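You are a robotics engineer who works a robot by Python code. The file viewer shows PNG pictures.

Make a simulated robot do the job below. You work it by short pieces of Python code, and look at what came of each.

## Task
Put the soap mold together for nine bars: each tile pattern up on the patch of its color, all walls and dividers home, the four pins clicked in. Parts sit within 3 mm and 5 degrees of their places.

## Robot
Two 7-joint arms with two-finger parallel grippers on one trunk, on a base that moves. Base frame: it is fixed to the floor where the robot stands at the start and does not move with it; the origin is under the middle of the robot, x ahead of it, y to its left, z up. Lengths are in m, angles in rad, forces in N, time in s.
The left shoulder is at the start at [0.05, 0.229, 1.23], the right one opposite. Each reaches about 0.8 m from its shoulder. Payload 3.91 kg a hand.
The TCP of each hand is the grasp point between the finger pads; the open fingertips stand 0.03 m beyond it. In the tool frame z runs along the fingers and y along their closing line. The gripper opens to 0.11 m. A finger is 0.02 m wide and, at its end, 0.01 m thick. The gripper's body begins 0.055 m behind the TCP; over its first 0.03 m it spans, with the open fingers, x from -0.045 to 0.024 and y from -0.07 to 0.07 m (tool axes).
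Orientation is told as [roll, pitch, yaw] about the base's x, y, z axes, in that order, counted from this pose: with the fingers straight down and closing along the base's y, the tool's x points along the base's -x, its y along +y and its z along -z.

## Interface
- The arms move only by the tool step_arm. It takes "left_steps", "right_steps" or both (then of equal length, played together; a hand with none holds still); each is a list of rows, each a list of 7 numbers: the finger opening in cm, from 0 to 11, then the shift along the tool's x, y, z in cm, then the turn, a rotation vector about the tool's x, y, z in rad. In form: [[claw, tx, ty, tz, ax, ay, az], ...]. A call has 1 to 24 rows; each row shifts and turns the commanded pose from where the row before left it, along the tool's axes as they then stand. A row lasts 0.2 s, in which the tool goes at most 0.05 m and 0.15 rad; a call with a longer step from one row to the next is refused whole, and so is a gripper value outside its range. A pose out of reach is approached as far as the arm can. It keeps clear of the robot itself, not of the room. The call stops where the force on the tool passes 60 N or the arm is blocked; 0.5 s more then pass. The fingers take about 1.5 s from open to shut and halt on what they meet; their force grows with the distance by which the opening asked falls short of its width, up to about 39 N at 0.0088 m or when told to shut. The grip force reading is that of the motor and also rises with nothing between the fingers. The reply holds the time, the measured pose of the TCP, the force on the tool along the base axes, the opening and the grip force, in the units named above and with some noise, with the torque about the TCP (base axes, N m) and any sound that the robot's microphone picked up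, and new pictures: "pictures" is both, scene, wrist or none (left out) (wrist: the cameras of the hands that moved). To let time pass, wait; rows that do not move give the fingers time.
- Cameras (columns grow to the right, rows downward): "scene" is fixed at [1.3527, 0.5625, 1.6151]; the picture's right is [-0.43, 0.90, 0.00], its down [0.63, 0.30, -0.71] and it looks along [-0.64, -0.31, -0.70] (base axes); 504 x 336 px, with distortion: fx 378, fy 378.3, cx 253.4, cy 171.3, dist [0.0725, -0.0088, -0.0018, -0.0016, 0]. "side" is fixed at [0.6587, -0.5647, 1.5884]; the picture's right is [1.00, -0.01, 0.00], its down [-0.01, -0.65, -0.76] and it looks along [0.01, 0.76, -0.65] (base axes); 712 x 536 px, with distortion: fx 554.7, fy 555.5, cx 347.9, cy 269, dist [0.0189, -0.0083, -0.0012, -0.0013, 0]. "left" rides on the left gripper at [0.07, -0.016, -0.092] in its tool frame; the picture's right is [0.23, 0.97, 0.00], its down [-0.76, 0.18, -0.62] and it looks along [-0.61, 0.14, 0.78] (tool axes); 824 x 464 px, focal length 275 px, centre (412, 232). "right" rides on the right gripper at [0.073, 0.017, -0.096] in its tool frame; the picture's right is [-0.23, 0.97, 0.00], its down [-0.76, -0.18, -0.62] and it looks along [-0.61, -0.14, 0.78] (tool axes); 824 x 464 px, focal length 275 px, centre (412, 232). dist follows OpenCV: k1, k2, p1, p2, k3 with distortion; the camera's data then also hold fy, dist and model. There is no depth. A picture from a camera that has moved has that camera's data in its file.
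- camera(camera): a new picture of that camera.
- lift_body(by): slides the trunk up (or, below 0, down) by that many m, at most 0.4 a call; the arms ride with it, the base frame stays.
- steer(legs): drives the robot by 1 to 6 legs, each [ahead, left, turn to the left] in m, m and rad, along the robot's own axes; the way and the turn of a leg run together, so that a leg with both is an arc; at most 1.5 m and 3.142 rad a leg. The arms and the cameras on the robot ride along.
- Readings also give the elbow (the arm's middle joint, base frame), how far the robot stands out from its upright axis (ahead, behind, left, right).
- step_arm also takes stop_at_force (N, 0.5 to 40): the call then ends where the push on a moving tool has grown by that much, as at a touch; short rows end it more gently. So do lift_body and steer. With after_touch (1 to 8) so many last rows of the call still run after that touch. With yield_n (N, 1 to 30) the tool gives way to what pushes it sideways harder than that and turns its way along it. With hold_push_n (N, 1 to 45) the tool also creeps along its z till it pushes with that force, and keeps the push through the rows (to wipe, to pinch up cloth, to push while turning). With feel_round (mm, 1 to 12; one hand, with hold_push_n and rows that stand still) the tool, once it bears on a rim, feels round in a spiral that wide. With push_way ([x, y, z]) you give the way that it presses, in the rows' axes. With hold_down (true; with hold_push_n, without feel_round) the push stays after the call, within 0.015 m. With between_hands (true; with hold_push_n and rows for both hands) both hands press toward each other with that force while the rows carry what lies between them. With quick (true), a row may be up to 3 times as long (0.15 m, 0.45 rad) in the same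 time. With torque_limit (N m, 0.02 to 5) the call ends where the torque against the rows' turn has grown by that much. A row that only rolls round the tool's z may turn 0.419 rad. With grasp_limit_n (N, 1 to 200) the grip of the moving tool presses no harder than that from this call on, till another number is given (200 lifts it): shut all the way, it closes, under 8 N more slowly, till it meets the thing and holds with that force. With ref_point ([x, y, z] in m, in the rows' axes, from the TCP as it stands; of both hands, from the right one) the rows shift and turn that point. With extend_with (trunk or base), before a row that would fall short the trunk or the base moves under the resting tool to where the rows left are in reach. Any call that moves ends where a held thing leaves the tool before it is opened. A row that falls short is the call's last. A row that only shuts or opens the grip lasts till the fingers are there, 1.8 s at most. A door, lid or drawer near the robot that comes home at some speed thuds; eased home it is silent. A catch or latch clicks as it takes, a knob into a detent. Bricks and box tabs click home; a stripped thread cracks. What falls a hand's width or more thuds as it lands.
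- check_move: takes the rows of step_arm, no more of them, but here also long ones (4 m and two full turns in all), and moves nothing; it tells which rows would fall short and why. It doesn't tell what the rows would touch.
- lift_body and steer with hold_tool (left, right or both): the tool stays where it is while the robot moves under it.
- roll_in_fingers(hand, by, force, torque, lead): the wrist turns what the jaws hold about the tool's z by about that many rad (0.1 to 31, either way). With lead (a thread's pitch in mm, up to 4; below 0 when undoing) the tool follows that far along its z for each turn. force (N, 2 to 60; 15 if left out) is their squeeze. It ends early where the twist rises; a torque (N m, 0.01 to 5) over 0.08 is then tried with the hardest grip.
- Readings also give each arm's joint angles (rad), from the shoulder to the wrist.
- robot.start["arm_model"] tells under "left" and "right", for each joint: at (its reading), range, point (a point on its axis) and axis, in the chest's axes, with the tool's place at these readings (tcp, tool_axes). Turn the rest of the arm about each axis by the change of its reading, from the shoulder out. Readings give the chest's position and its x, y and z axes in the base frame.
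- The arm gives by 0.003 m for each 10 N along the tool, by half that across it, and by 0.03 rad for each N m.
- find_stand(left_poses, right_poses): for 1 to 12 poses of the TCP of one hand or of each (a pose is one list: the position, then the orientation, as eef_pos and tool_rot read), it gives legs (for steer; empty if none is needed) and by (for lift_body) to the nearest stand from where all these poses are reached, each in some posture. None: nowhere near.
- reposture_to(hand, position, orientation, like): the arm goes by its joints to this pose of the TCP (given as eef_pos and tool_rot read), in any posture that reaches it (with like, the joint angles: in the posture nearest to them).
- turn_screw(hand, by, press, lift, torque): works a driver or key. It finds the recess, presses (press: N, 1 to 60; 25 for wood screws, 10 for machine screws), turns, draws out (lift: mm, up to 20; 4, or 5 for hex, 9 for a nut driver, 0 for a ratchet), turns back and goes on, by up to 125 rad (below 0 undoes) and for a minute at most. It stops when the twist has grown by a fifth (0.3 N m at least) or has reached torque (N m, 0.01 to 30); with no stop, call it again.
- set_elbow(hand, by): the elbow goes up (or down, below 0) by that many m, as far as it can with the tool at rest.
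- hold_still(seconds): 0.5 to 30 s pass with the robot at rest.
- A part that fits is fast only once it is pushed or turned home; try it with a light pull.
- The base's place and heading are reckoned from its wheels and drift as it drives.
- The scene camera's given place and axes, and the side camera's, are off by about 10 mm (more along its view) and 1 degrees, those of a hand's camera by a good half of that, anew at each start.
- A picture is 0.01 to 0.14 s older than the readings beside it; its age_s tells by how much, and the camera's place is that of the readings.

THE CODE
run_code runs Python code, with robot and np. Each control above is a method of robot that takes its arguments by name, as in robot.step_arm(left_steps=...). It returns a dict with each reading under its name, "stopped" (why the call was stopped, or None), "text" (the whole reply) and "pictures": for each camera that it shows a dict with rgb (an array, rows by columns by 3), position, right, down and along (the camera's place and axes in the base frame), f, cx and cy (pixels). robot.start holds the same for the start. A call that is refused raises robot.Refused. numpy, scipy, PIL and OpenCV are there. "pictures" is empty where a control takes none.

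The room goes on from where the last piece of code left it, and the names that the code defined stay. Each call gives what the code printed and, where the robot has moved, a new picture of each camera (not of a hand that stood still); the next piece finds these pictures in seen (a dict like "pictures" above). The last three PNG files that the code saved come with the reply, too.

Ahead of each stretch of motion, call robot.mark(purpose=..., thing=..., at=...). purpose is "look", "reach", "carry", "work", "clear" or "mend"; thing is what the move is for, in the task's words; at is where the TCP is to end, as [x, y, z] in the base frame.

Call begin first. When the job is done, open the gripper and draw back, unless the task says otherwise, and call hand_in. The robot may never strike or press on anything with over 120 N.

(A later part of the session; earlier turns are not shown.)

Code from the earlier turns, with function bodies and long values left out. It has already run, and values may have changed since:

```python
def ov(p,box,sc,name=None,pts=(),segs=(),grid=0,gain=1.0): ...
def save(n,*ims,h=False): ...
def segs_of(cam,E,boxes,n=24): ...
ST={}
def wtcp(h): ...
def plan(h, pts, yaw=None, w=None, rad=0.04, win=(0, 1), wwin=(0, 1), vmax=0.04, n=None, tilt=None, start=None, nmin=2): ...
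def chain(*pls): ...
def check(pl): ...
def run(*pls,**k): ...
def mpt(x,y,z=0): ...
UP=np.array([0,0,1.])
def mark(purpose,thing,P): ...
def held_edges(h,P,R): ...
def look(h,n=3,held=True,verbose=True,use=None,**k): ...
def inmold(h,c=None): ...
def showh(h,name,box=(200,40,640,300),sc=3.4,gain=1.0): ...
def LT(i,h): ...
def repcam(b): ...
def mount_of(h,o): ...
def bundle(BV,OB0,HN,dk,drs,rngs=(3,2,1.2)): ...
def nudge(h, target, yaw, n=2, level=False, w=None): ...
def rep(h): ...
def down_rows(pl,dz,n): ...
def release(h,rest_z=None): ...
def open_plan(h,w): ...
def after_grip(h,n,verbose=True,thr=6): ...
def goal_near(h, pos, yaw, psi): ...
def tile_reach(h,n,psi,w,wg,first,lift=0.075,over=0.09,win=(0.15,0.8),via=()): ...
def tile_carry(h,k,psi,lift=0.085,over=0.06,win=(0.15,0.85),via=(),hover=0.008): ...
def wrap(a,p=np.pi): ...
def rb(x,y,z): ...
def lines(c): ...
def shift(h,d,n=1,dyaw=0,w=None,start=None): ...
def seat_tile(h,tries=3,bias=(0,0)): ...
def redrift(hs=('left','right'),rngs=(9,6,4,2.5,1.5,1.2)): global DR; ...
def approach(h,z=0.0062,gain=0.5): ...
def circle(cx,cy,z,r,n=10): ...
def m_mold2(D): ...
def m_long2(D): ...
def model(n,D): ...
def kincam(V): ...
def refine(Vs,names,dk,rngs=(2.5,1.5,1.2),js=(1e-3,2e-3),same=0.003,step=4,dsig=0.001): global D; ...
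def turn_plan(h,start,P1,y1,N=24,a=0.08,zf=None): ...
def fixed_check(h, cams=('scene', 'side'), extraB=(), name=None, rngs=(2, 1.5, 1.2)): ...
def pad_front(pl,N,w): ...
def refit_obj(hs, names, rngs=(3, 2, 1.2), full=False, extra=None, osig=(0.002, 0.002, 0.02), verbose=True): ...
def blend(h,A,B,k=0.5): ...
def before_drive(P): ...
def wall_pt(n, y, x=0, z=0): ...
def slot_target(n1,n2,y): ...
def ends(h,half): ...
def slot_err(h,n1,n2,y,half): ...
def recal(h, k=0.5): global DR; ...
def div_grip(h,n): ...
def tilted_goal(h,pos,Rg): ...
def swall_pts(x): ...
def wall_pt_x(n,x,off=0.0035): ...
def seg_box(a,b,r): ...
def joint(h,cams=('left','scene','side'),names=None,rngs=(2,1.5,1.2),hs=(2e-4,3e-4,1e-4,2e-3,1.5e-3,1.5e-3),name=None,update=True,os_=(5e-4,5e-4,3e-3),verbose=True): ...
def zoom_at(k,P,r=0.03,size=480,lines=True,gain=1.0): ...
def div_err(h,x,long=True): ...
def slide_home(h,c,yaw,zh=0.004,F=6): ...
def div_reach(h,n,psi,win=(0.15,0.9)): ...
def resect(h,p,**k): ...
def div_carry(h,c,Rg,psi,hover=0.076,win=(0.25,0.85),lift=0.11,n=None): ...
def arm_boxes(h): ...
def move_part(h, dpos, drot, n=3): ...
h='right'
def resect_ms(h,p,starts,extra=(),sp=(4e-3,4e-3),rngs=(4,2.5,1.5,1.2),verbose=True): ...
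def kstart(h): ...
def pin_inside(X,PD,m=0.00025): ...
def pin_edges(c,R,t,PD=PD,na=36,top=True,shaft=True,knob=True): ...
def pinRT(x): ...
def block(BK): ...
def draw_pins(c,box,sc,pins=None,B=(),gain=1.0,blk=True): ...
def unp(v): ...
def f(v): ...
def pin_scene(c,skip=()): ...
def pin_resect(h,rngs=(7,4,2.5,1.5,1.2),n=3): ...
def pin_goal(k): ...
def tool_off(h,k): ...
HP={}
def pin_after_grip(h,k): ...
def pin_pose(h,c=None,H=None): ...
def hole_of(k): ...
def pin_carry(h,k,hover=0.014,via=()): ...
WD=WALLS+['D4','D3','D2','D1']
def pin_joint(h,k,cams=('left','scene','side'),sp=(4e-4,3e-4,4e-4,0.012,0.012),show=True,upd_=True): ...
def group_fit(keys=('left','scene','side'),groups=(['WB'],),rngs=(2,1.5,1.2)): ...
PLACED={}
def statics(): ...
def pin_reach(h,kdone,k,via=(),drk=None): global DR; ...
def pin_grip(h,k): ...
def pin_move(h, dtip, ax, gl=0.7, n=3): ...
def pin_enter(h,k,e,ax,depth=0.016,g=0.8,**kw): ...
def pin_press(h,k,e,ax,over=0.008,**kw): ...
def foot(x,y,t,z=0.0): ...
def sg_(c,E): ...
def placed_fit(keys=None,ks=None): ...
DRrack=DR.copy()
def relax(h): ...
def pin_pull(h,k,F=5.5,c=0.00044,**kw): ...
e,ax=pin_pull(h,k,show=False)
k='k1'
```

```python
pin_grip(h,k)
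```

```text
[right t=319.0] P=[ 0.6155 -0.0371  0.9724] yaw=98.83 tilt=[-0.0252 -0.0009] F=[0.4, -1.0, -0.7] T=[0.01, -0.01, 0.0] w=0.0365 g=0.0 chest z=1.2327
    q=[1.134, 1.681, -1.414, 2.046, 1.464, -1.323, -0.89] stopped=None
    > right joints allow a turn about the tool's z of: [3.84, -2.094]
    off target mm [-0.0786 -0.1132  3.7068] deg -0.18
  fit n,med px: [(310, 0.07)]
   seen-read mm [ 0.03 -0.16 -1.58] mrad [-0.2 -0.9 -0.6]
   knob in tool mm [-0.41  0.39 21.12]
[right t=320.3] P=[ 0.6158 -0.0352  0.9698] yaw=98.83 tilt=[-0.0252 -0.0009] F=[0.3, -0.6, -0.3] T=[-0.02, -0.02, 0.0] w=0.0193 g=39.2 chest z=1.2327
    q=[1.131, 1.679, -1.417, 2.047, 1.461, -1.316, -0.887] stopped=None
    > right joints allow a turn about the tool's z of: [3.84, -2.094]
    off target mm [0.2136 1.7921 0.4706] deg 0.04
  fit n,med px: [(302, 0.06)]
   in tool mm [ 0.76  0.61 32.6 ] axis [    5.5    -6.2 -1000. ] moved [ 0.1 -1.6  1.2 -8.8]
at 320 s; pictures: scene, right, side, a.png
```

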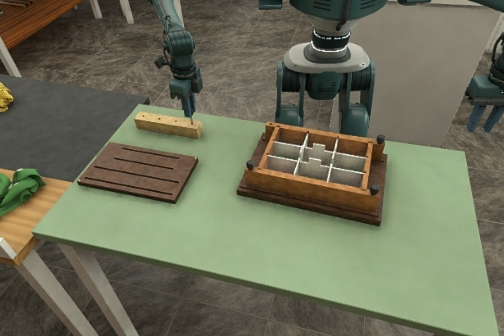

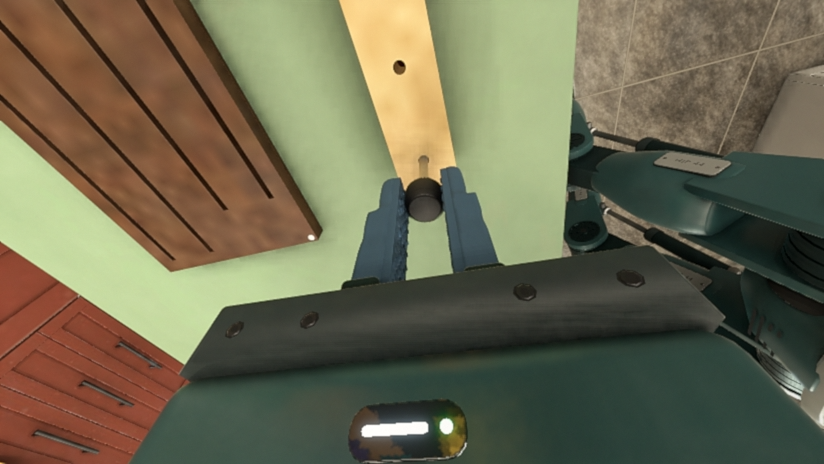

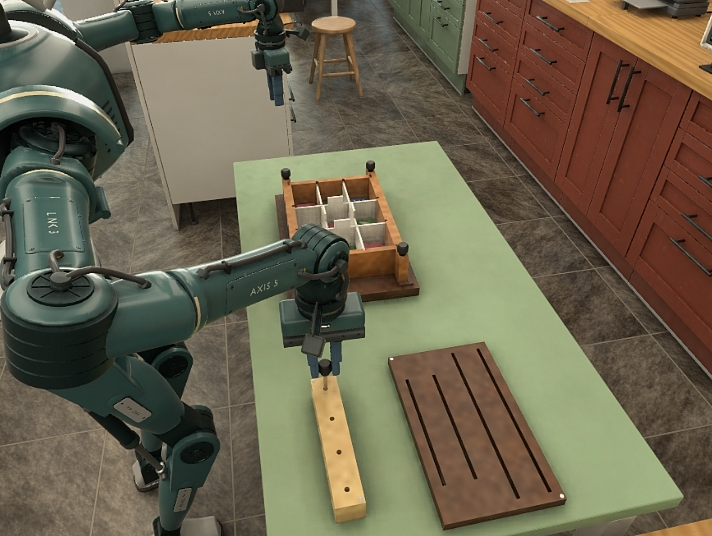

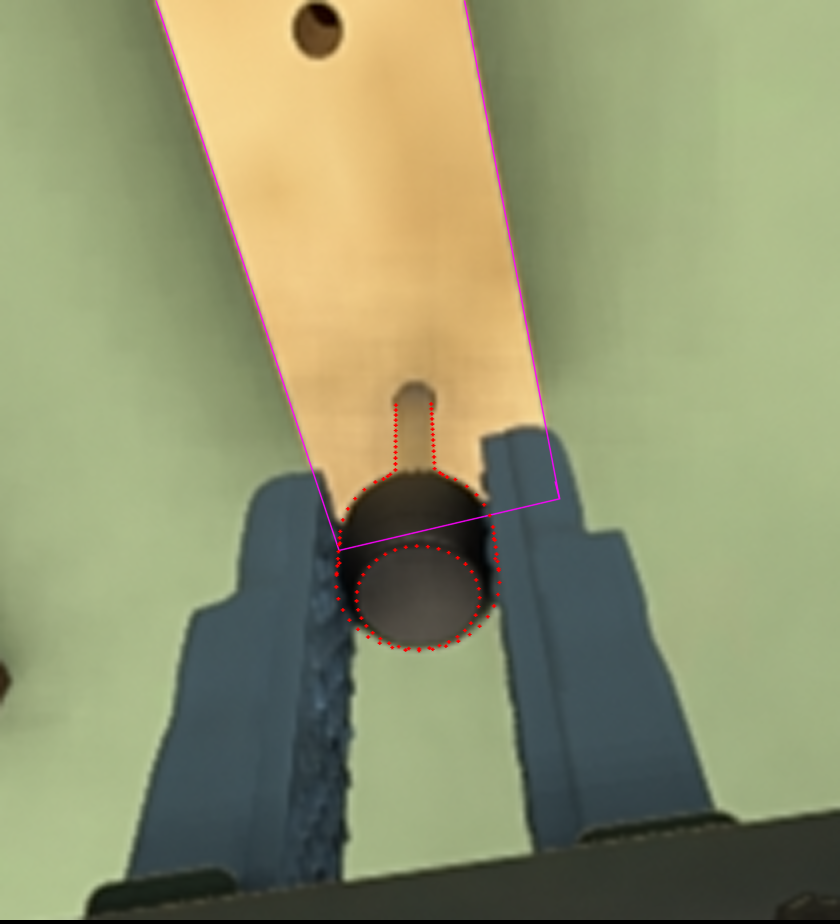

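```python
pin_carry(h,k,hover=0.013)
look(h); e,ax=pin_joint(h,k)
```

```text
tilt [-0.0045 -0.007   0.    ]
11 every row is in reach
[right t=321.5] P=[ 0.6143 -0.0363  0.9893] yaw=98.83 tilt=[-0.0252 -0.0009] F=[-0.3, 0.1, -0.4] T=[0.0, 0.01, 0.04] w=0.0193 g=39.0 chest z=1.2327
    q=[1.154, 1.695, -1.375, 2.059, 1.494, -1.374, -0.895] stopped=None
    > right joints allow a turn about the tool's z of: [3.84, -2.094]
    off target mm [-1.2218  1.3193  0.5327] deg 0.05
[right t=324.0] P=[0.5589 0.2055 1.0606] yaw=99.07 tilt=[-0.0056 -0.0029] F=[0.8, -0.2, -0.9] T=[0.0, -0.01, 0.0] w=0.0193 g=38.8 chest z=1.2322
    q=[1.388, 0.988, -1.297, 2.18, 1.552, -1.733, -0.103] stopped=None
    > right joints allow a turn about the tool's z of: [2.967, -2.793]
    off target mm [-2.7528  0.4013 -0.0536] deg 0.06
  fit n,med px: [(889, 0.19)]
   right seen-read TCP mm [ 0.51  0.07 -0.02] rot mrad [-1.1 -2.1 -0.5] cam off [-0.6  0.5 -0.7  0.8 -1.8  1.5]
  fit n,med px: [(133, 0.19), (79, 0.15), (64, 0.22), None]
   in-hand change [-0.2  0.   0.3  2.  -1.1] sd [0.06 0.04 0.09 0.96 2.68]  in tool [ 0.59  0.61 32.92]
   tip-hole mm [-2.35  0.96 11.86]  axis at the rim [-2.33  0.97] lean mrad [-2.3 -0.6]  collar over wall 85.36  hole [ -96.02 -153.07   59.9 ]
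at 324 s; pictures: scene, right, side, a.png
```

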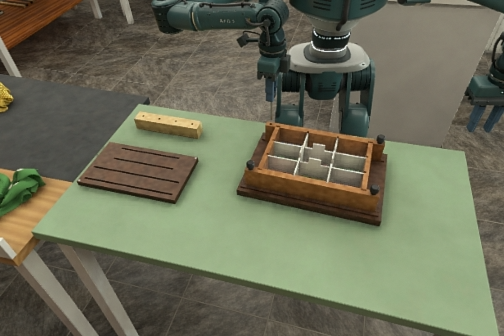

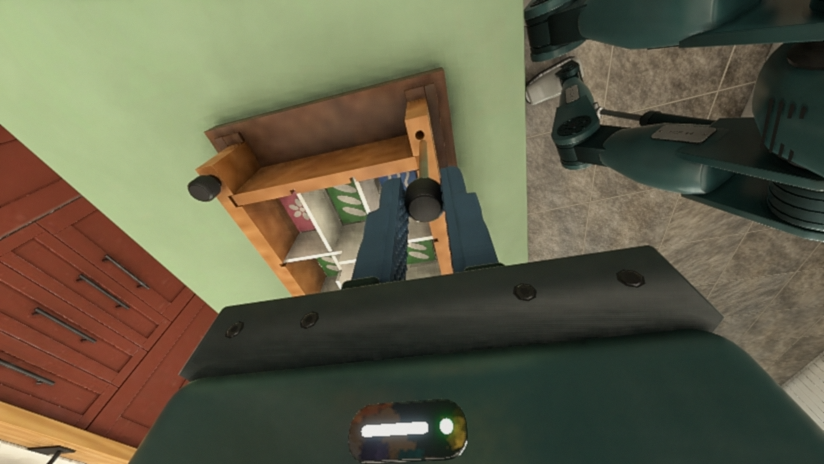

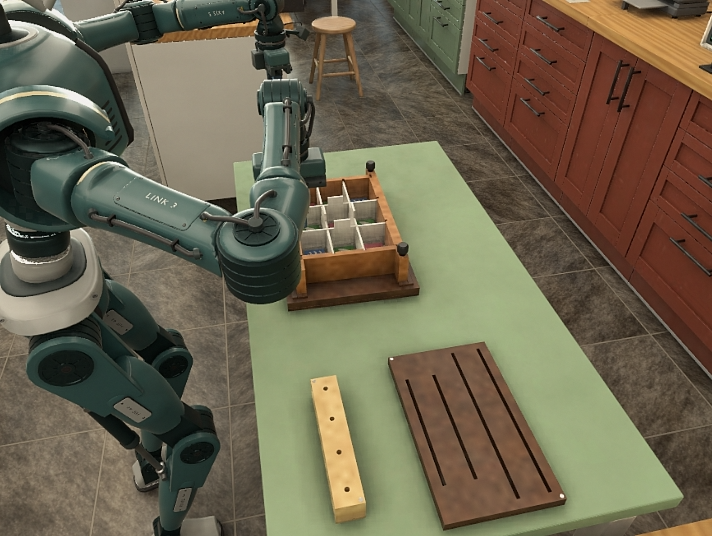

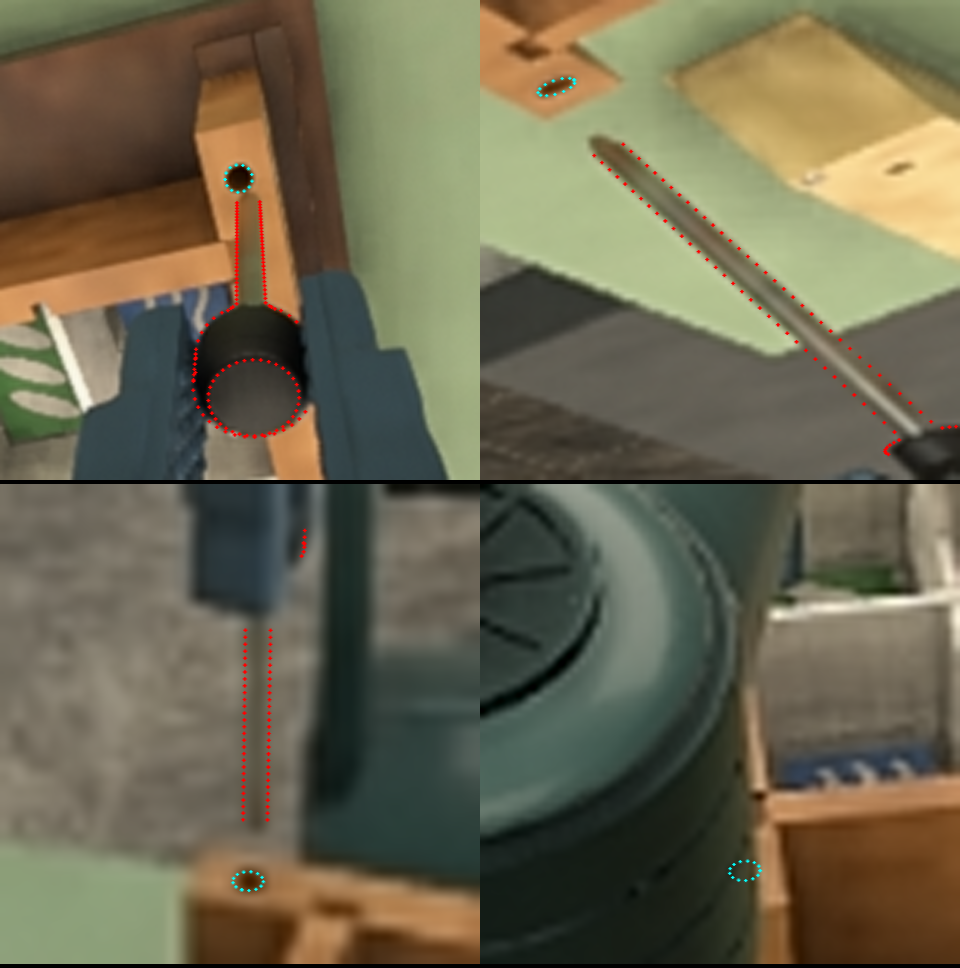

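```python
recal(h,0.6); e,ax=pin_enter(h,k,e,ax,g=0.85)
```

```text
[right t=326.0] P=[0.5628 0.2039 1.0333] yaw=99.07 tilt=[-0.0056 -0.0029] F=[-0.5, 0.2, -0.5] T=[0.05, 0.01, -0.02] w=0.0193 g=38.5 chest z=1.2328
    q=[1.356, 1.0, -1.36, 2.173, 1.487, -1.667, -0.124] stopped=None
    > right joints allow a turn about the tool's z of: [3.142, -2.793]
    off target mm [ 1.2776 -0.8795  1.329 ] deg 0.06
  fit n,med px: [(120, 0.2), (95, 0.14), (44, 0.27), None]
   in-hand change [ 0.1 -0.  -0.3 -0.4 -3. ] sd [0.06 0.04 0.08 1.11 3.2 ]  in tool [ 0.69  0.6  32.62]
   tip-hole mm [  0.67  -0.17 -15.84]  axis at the rim [ 0.6  -0.22] lean mrad [-4.4 -3.3]  collar over wall 57.66  hole [ -96.2  -153.22   59.9 ]
at 326 s; pictures: scene, right, side, a.png
```

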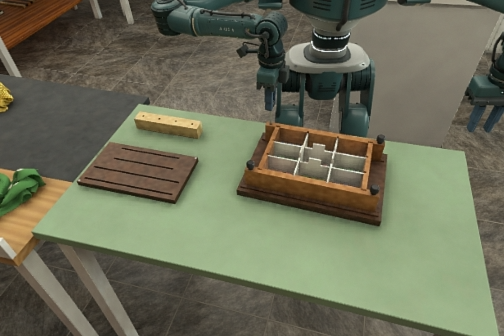

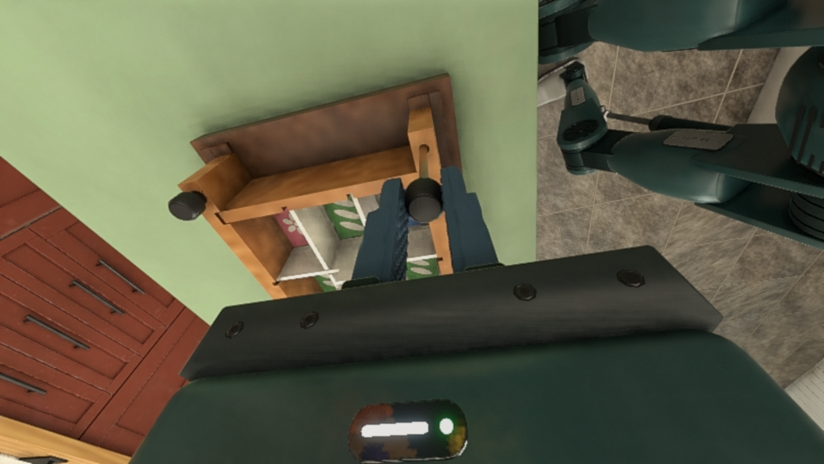

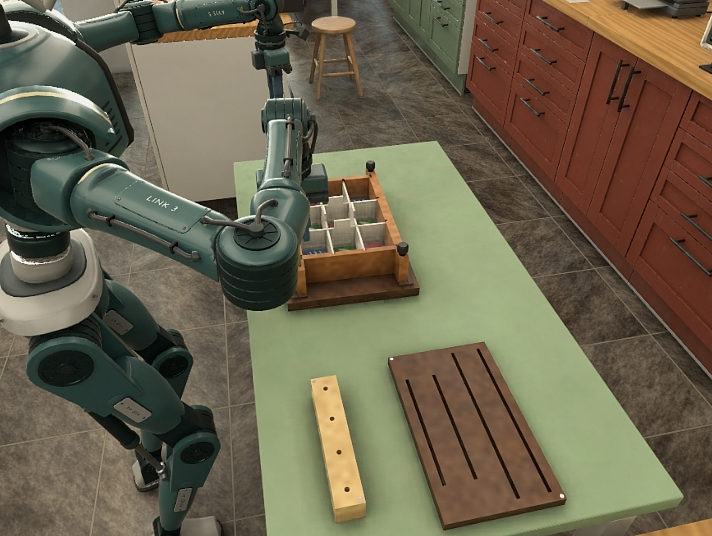

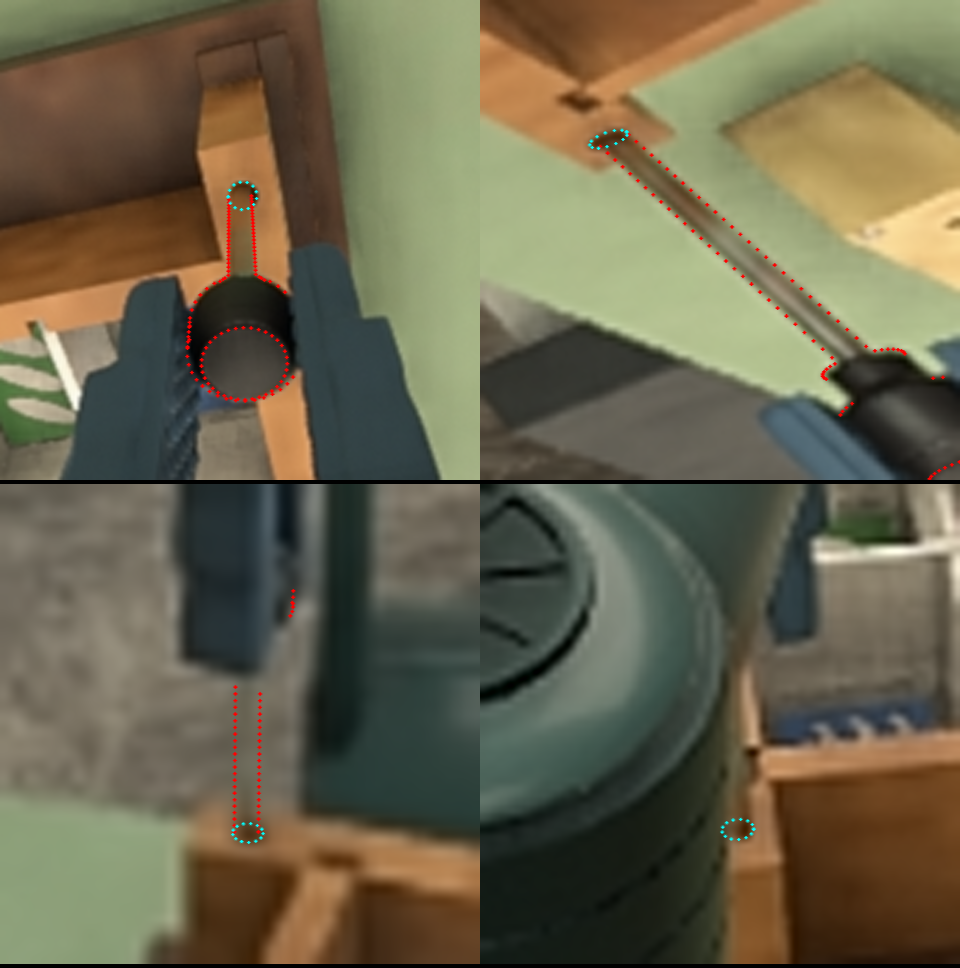

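```python
e,ax=pin_press(h,k,e,ax,over=0.008)
```

```text
[right t=329.5] P=[0.5626 0.2055 0.9759] yaw=99.18 tilt=[-0.0055 -0.01  ] F=[0.9, -1.7, 15.6] T=[-0.13, 0.0, 0.0] w=0.0193 g=39.2 chest z=1.2318
    q=[1.236, 0.991, -1.426, 2.147, 1.335, -1.56, -0.138] stopped=None
    > right joints allow a turn about the tool's z of: [3.142, -2.793]
    > heard: snap
    off target mm [0.814  1.0299 9.726 ] deg 0.11
  fit n,med px: [(73, 0.37), (37, 0.18), (6, 0.26), None]
   in-hand change [-0.2 -0.   0.1 -0.8 -3.6] sd [0.05 0.04 0.07 3.49 3.38]  in tool [ 0.45  0.57 32.69]
   tip-hole mm [  0.73   0.65 -73.23]  axis at the rim [0.34 0.22] lean mrad [-5.3 -6. ]  collar over wall 0.26  hole [ -96.12 -153.23   59.9 ]
at 330 s; pictures: scene, right, side, a.png
```

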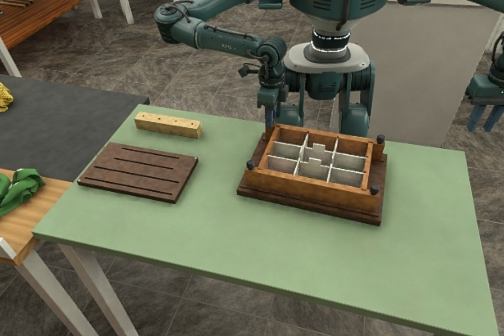

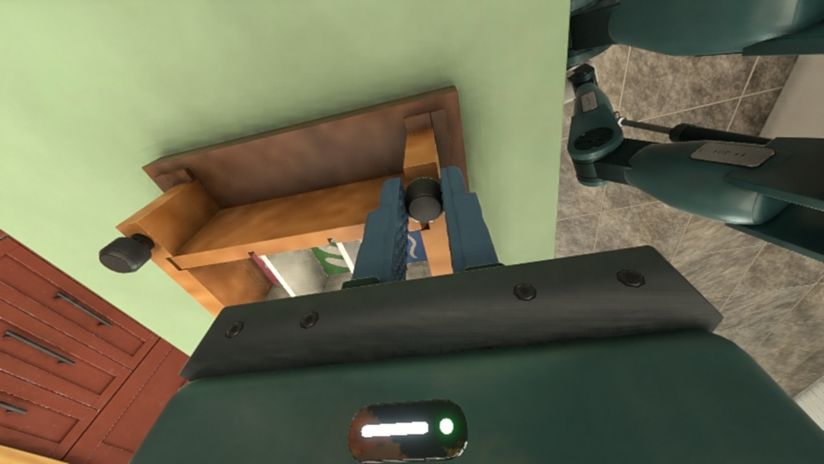

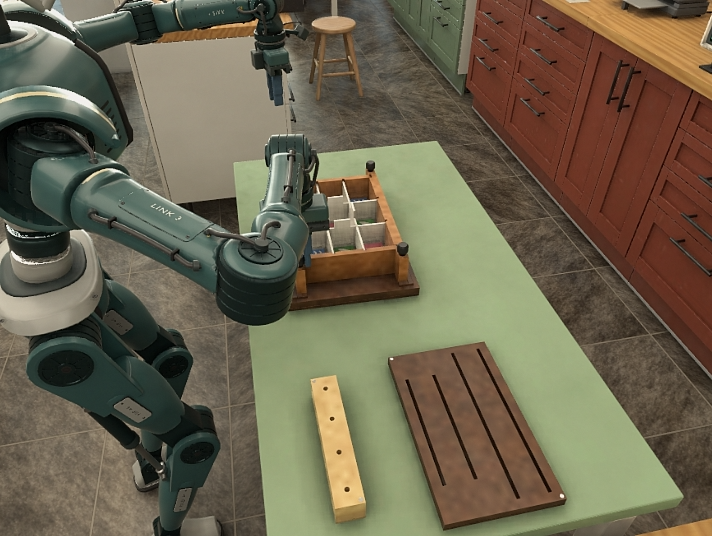

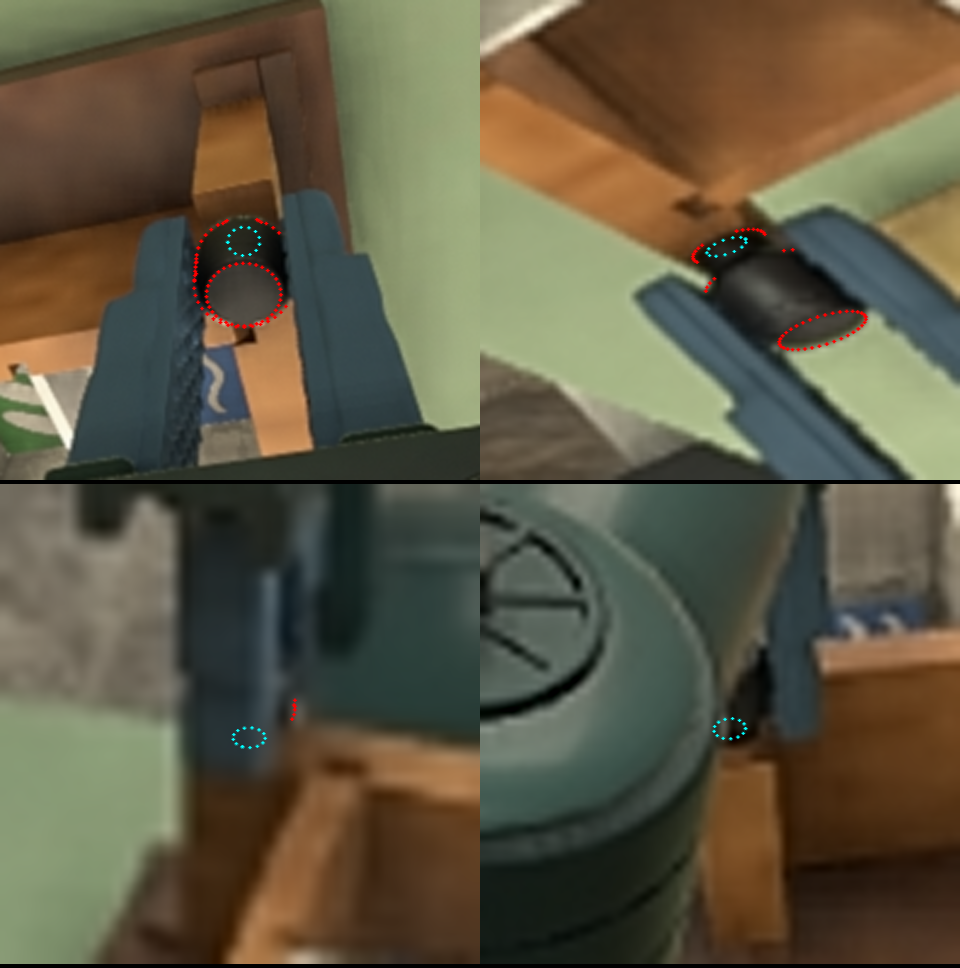

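```python
e,ax=pin_pull(h,k,c=0.00047,show=False)
```

```text
[right t=331.1] P=[0.5629 0.2056 0.976 ] yaw=99.07 tilt=[-0.0064 -0.0041] F=[-0.6, 0.2, -5.9] T=[0.03, -0.03, -0.01] w=0.0193 g=38.9 chest z=1.2308
    q=[1.236, 0.991, -1.424, 2.149, 1.34, -1.562, -0.136] stopped=None
    > left_mean force: [0.12, -0.07, -0.14]
    > right_mean force: [-0.01, 0.48, -5.78]
    > right joints allow a turn about the tool's z of: [3.142, -2.793]
    off target mm [ 0.9384  0.9331 -8.4275] deg -0.04
rose mm 0.1
  fit n,med px: [(69, 0.31), (37, 0.16), (6, 0.25), None]
   in-hand change [ 0.  -0.  -0.1 -0.2 -2.6] sd [0.05 0.04 0.07 3.5  3.38]  in tool [ 0.46  0.57 32.54]
   tip-hole mm [  0.53   0.96 -73.16]  axis at the rim [0.37 0.27] lean mrad [-2.2 -9.5]  collar over wall 0.34  hole [ -96.06 -153.26   59.9 ]
at 331 s; pictures: scene, side
```

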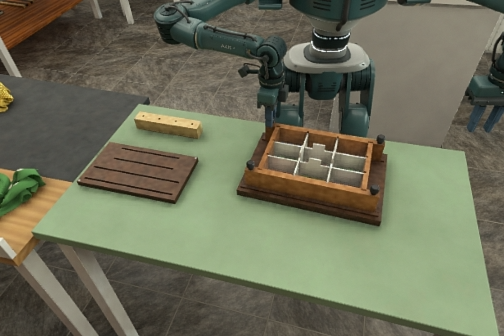

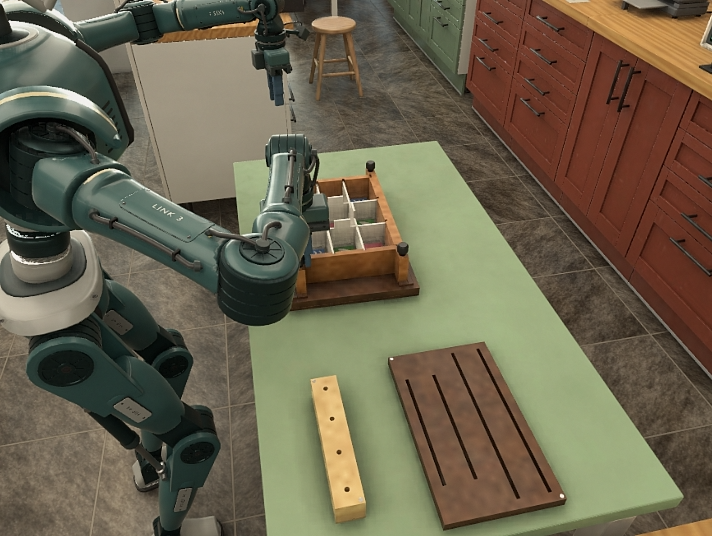

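```python
PLACED['k1']=mpt(*hole_of('k1')); HP.pop(h,None)
s=kstart(h); P=s[0]; E_=np.r_[mpt(-0.06,-0.24)[:2],1.14]
op=dict(h=h,rows=[[4.0,0,0,0,0,0,0]],Ps=P[None],Rs=[s[1]],end=(P,s[1],s[2],4.0))
pr=chain(op,plan(h,[P+UP*0.08,E_],w=8.0,wwin=(0.3,0.9),start=op['end'],rad=0.03,vmax=0.04))
c1=check(pr); print(len(pr['rows']),c1); assert c1.startswith('every')
mark('clear','pin',E_); r=run(pr)
look(h); joint(h,names=WD); placed_fit()
group_fit(keys=('left','right','scene','side'),groups=(['WA'],['WB'],['S1'],['S2'],['D4'],['D3'],['D2'],['D1']))
c,E,B=joint.F['scene']; save('a.png',ov(c.p,(225,105,400,230),6))
c,E,B=joint.F['right']; save('b.png',ov(c.p,(200,60,620,300),2.6,segs=segs_of(c,E,B,12)))
c,E,B=joint.F['side']; save('c.png',ov(c.p,(255,140,440,325),5))
```

```text
9 every row is in reach
[right t=334.2] P=[0.6094 0.123  1.1415] yaw=99.12 tilt=[ 0.0021 -0.0007] F=[-0.3, -0.2, -0.4] T=[-0.01, -0.02, -0.01] w=0.0797 g=0.0 chest z=1.2309
    q=[1.504, 1.206, -1.15, 2.054, 1.721, -1.895, -0.412] stopped=None
    > right joints allow a turn about the tool's z of: [3.316, -2.443]
    off target mm [-1.3765 -0.6327  1.5   ] deg 0.06
  fit n,med px: [(750, 0.23)]
   right seen-read TCP mm [ 0.41  0.09 -0.17] rot mrad [-0.9 -1.3 -0.2] cam off [ 0.8  0.7 -0.1  1.1 -0.3  0.2]
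  fit n,med px: [(1148, 0.2), (2195, 0.17), (1091, 0.17), (1039, 0.19)]
   WA [-96.25   0.1 ] 0.3; WB [96.04  0.35] -0.7; S1 [  -0.54 -130.51] -1.2; S2 [ -0.32 131.  ] -1.4; D4 [29.12 -0.1 ] 3.6; D3 [-30.11  -0.32] 3.7; D2 [-1.62 41.68] 4.3; D1 [ -0.8  -42.27] 0.6
   k4 ('WB', 0.153) off the hole, collar over wall mm [-0.53 -0.14  0.06] sd [0.08 0.12 0.11] [None, (11, 0.1), (66, 0.24), (50, 0.21)]
   k3 ('WB', -0.153) off the hole, collar over wall mm [-0.52 -0.25  0.28] sd [0.1  0.11 0.15] [(35, 0.16), None, (67, 0.13), (68, 0.11)]
   k2 ('WA', 0.153) off the hole, collar over wall mm [ 0.51  0.05 -0.09] sd [0.07 0.14 0.13] [None, (91, 0.12), (69, 0.19), None]
   k1 ('WA', -0.153) off the hole, collar over wall mm [ 0.44 -0.3   0.17] sd [0.05 0.07 0.05] [(91, 0.37), (85, 0.17), (67, 0.13), (68, 0.19)]
  fit n,med px: [(2195, 0.18), (1153, 0.2), (1092, 0.17), (1036, 0.2)]
['WA'] dz, rx, ry [ 0.11 -0.54 -1.38] sd [0.1  0.71 0.83]
['WB'] dz, rx, ry [-0.02 -0.27 -0.1 ] sd [0.13 0.68 1.  ]
['S1'] dz, rx, ry [ 0.06 -0.54 -0.18] sd [0.12 0.96 1.03]
['S2'] dz, rx, ry [ 0.19 -0.28 -1.81] sd [0.1  0.51 1.07]
['D4'] dz, rx, ry [ 0.21 -0.57  0.24] sd [0.12 1.25 0.75]
['D3'] dz, rx, ry [ 0.44 -1.55  0.67] sd [0.18 2.04 0.73]
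['D2'] dz, rx, ry [0.43 0.59 8.35] sd [0.07 0.68 1.76]
['D1'] dz, rx, ry [0.53 0.19 2.45] sd [0.06 0.75 1.26]
at 334 s; pictures: scene, right, side, a.png, b.png, c.png
```

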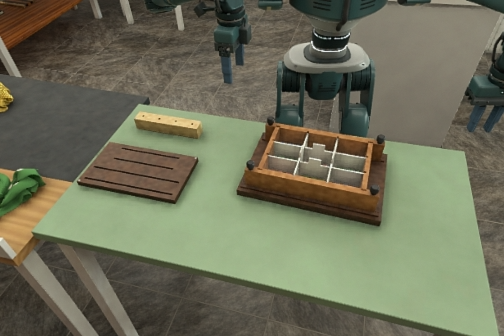

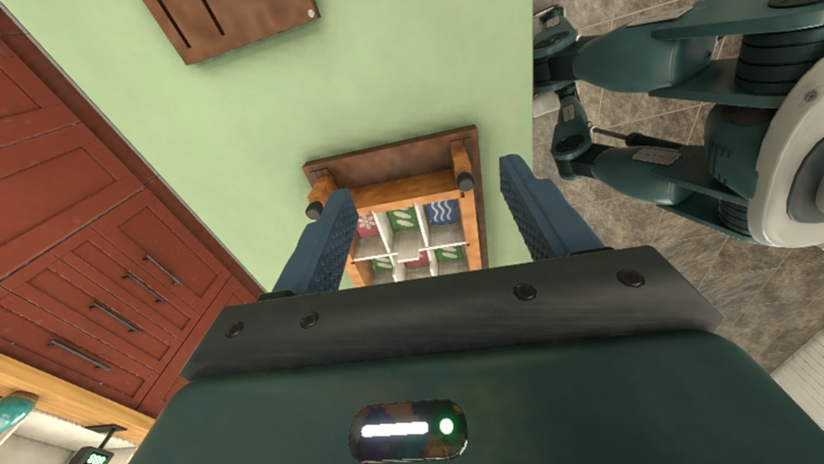

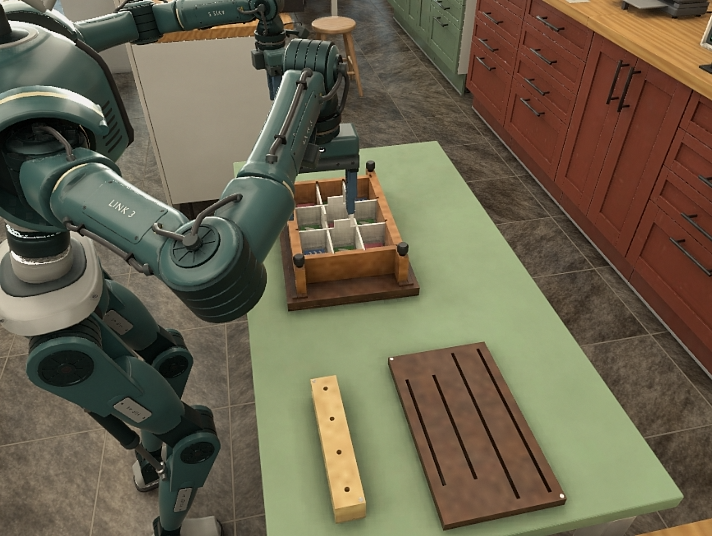

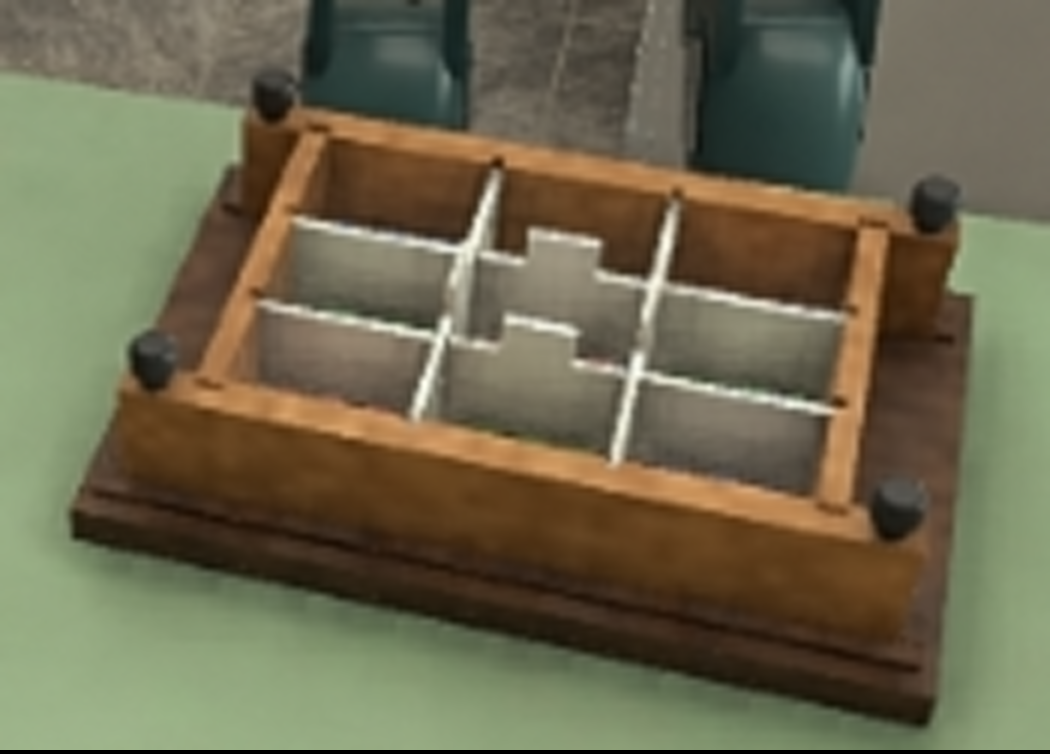

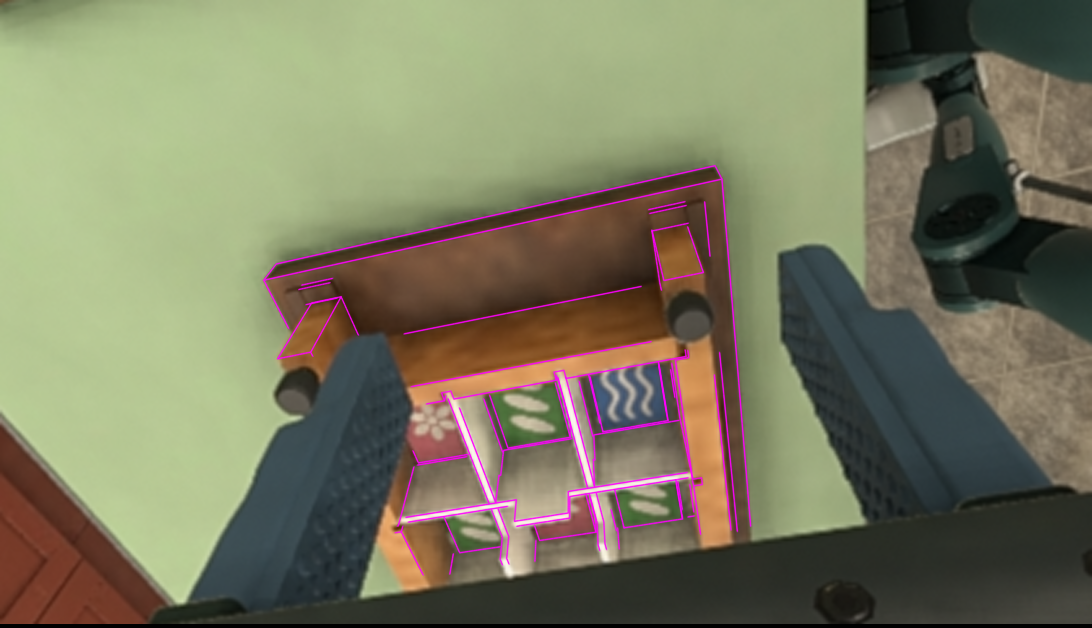

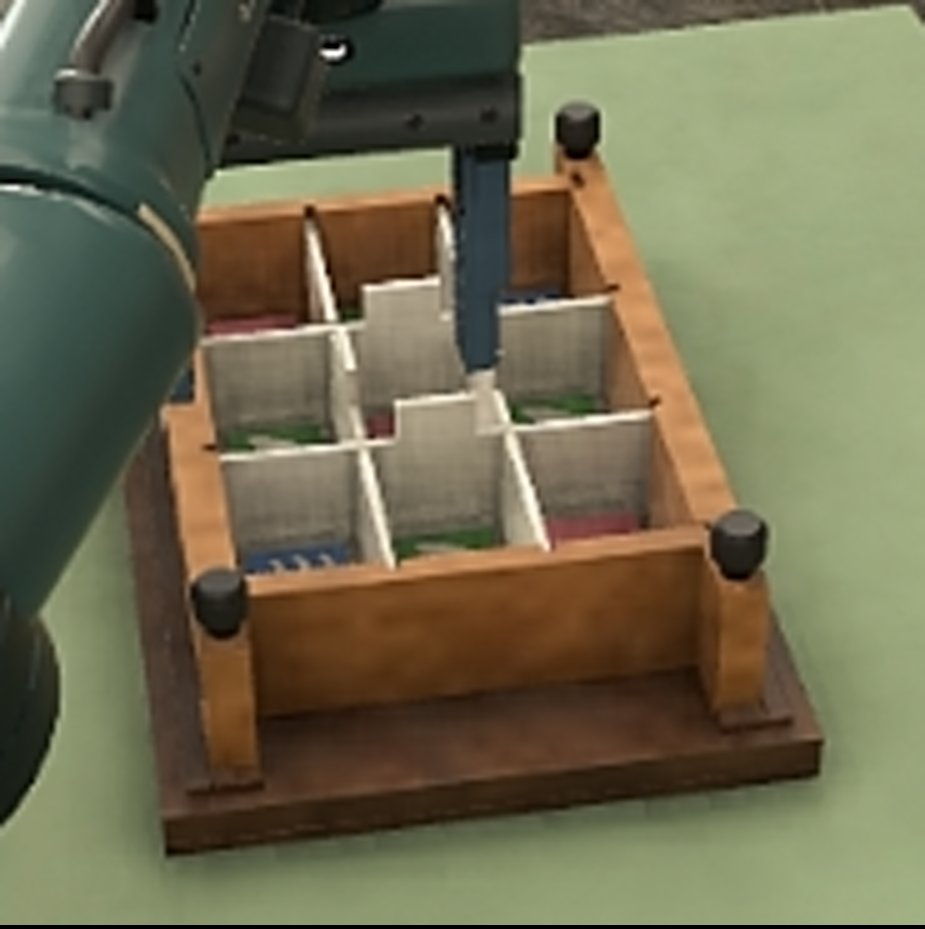

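Request:
hand_in()

```text
Handed in.
```

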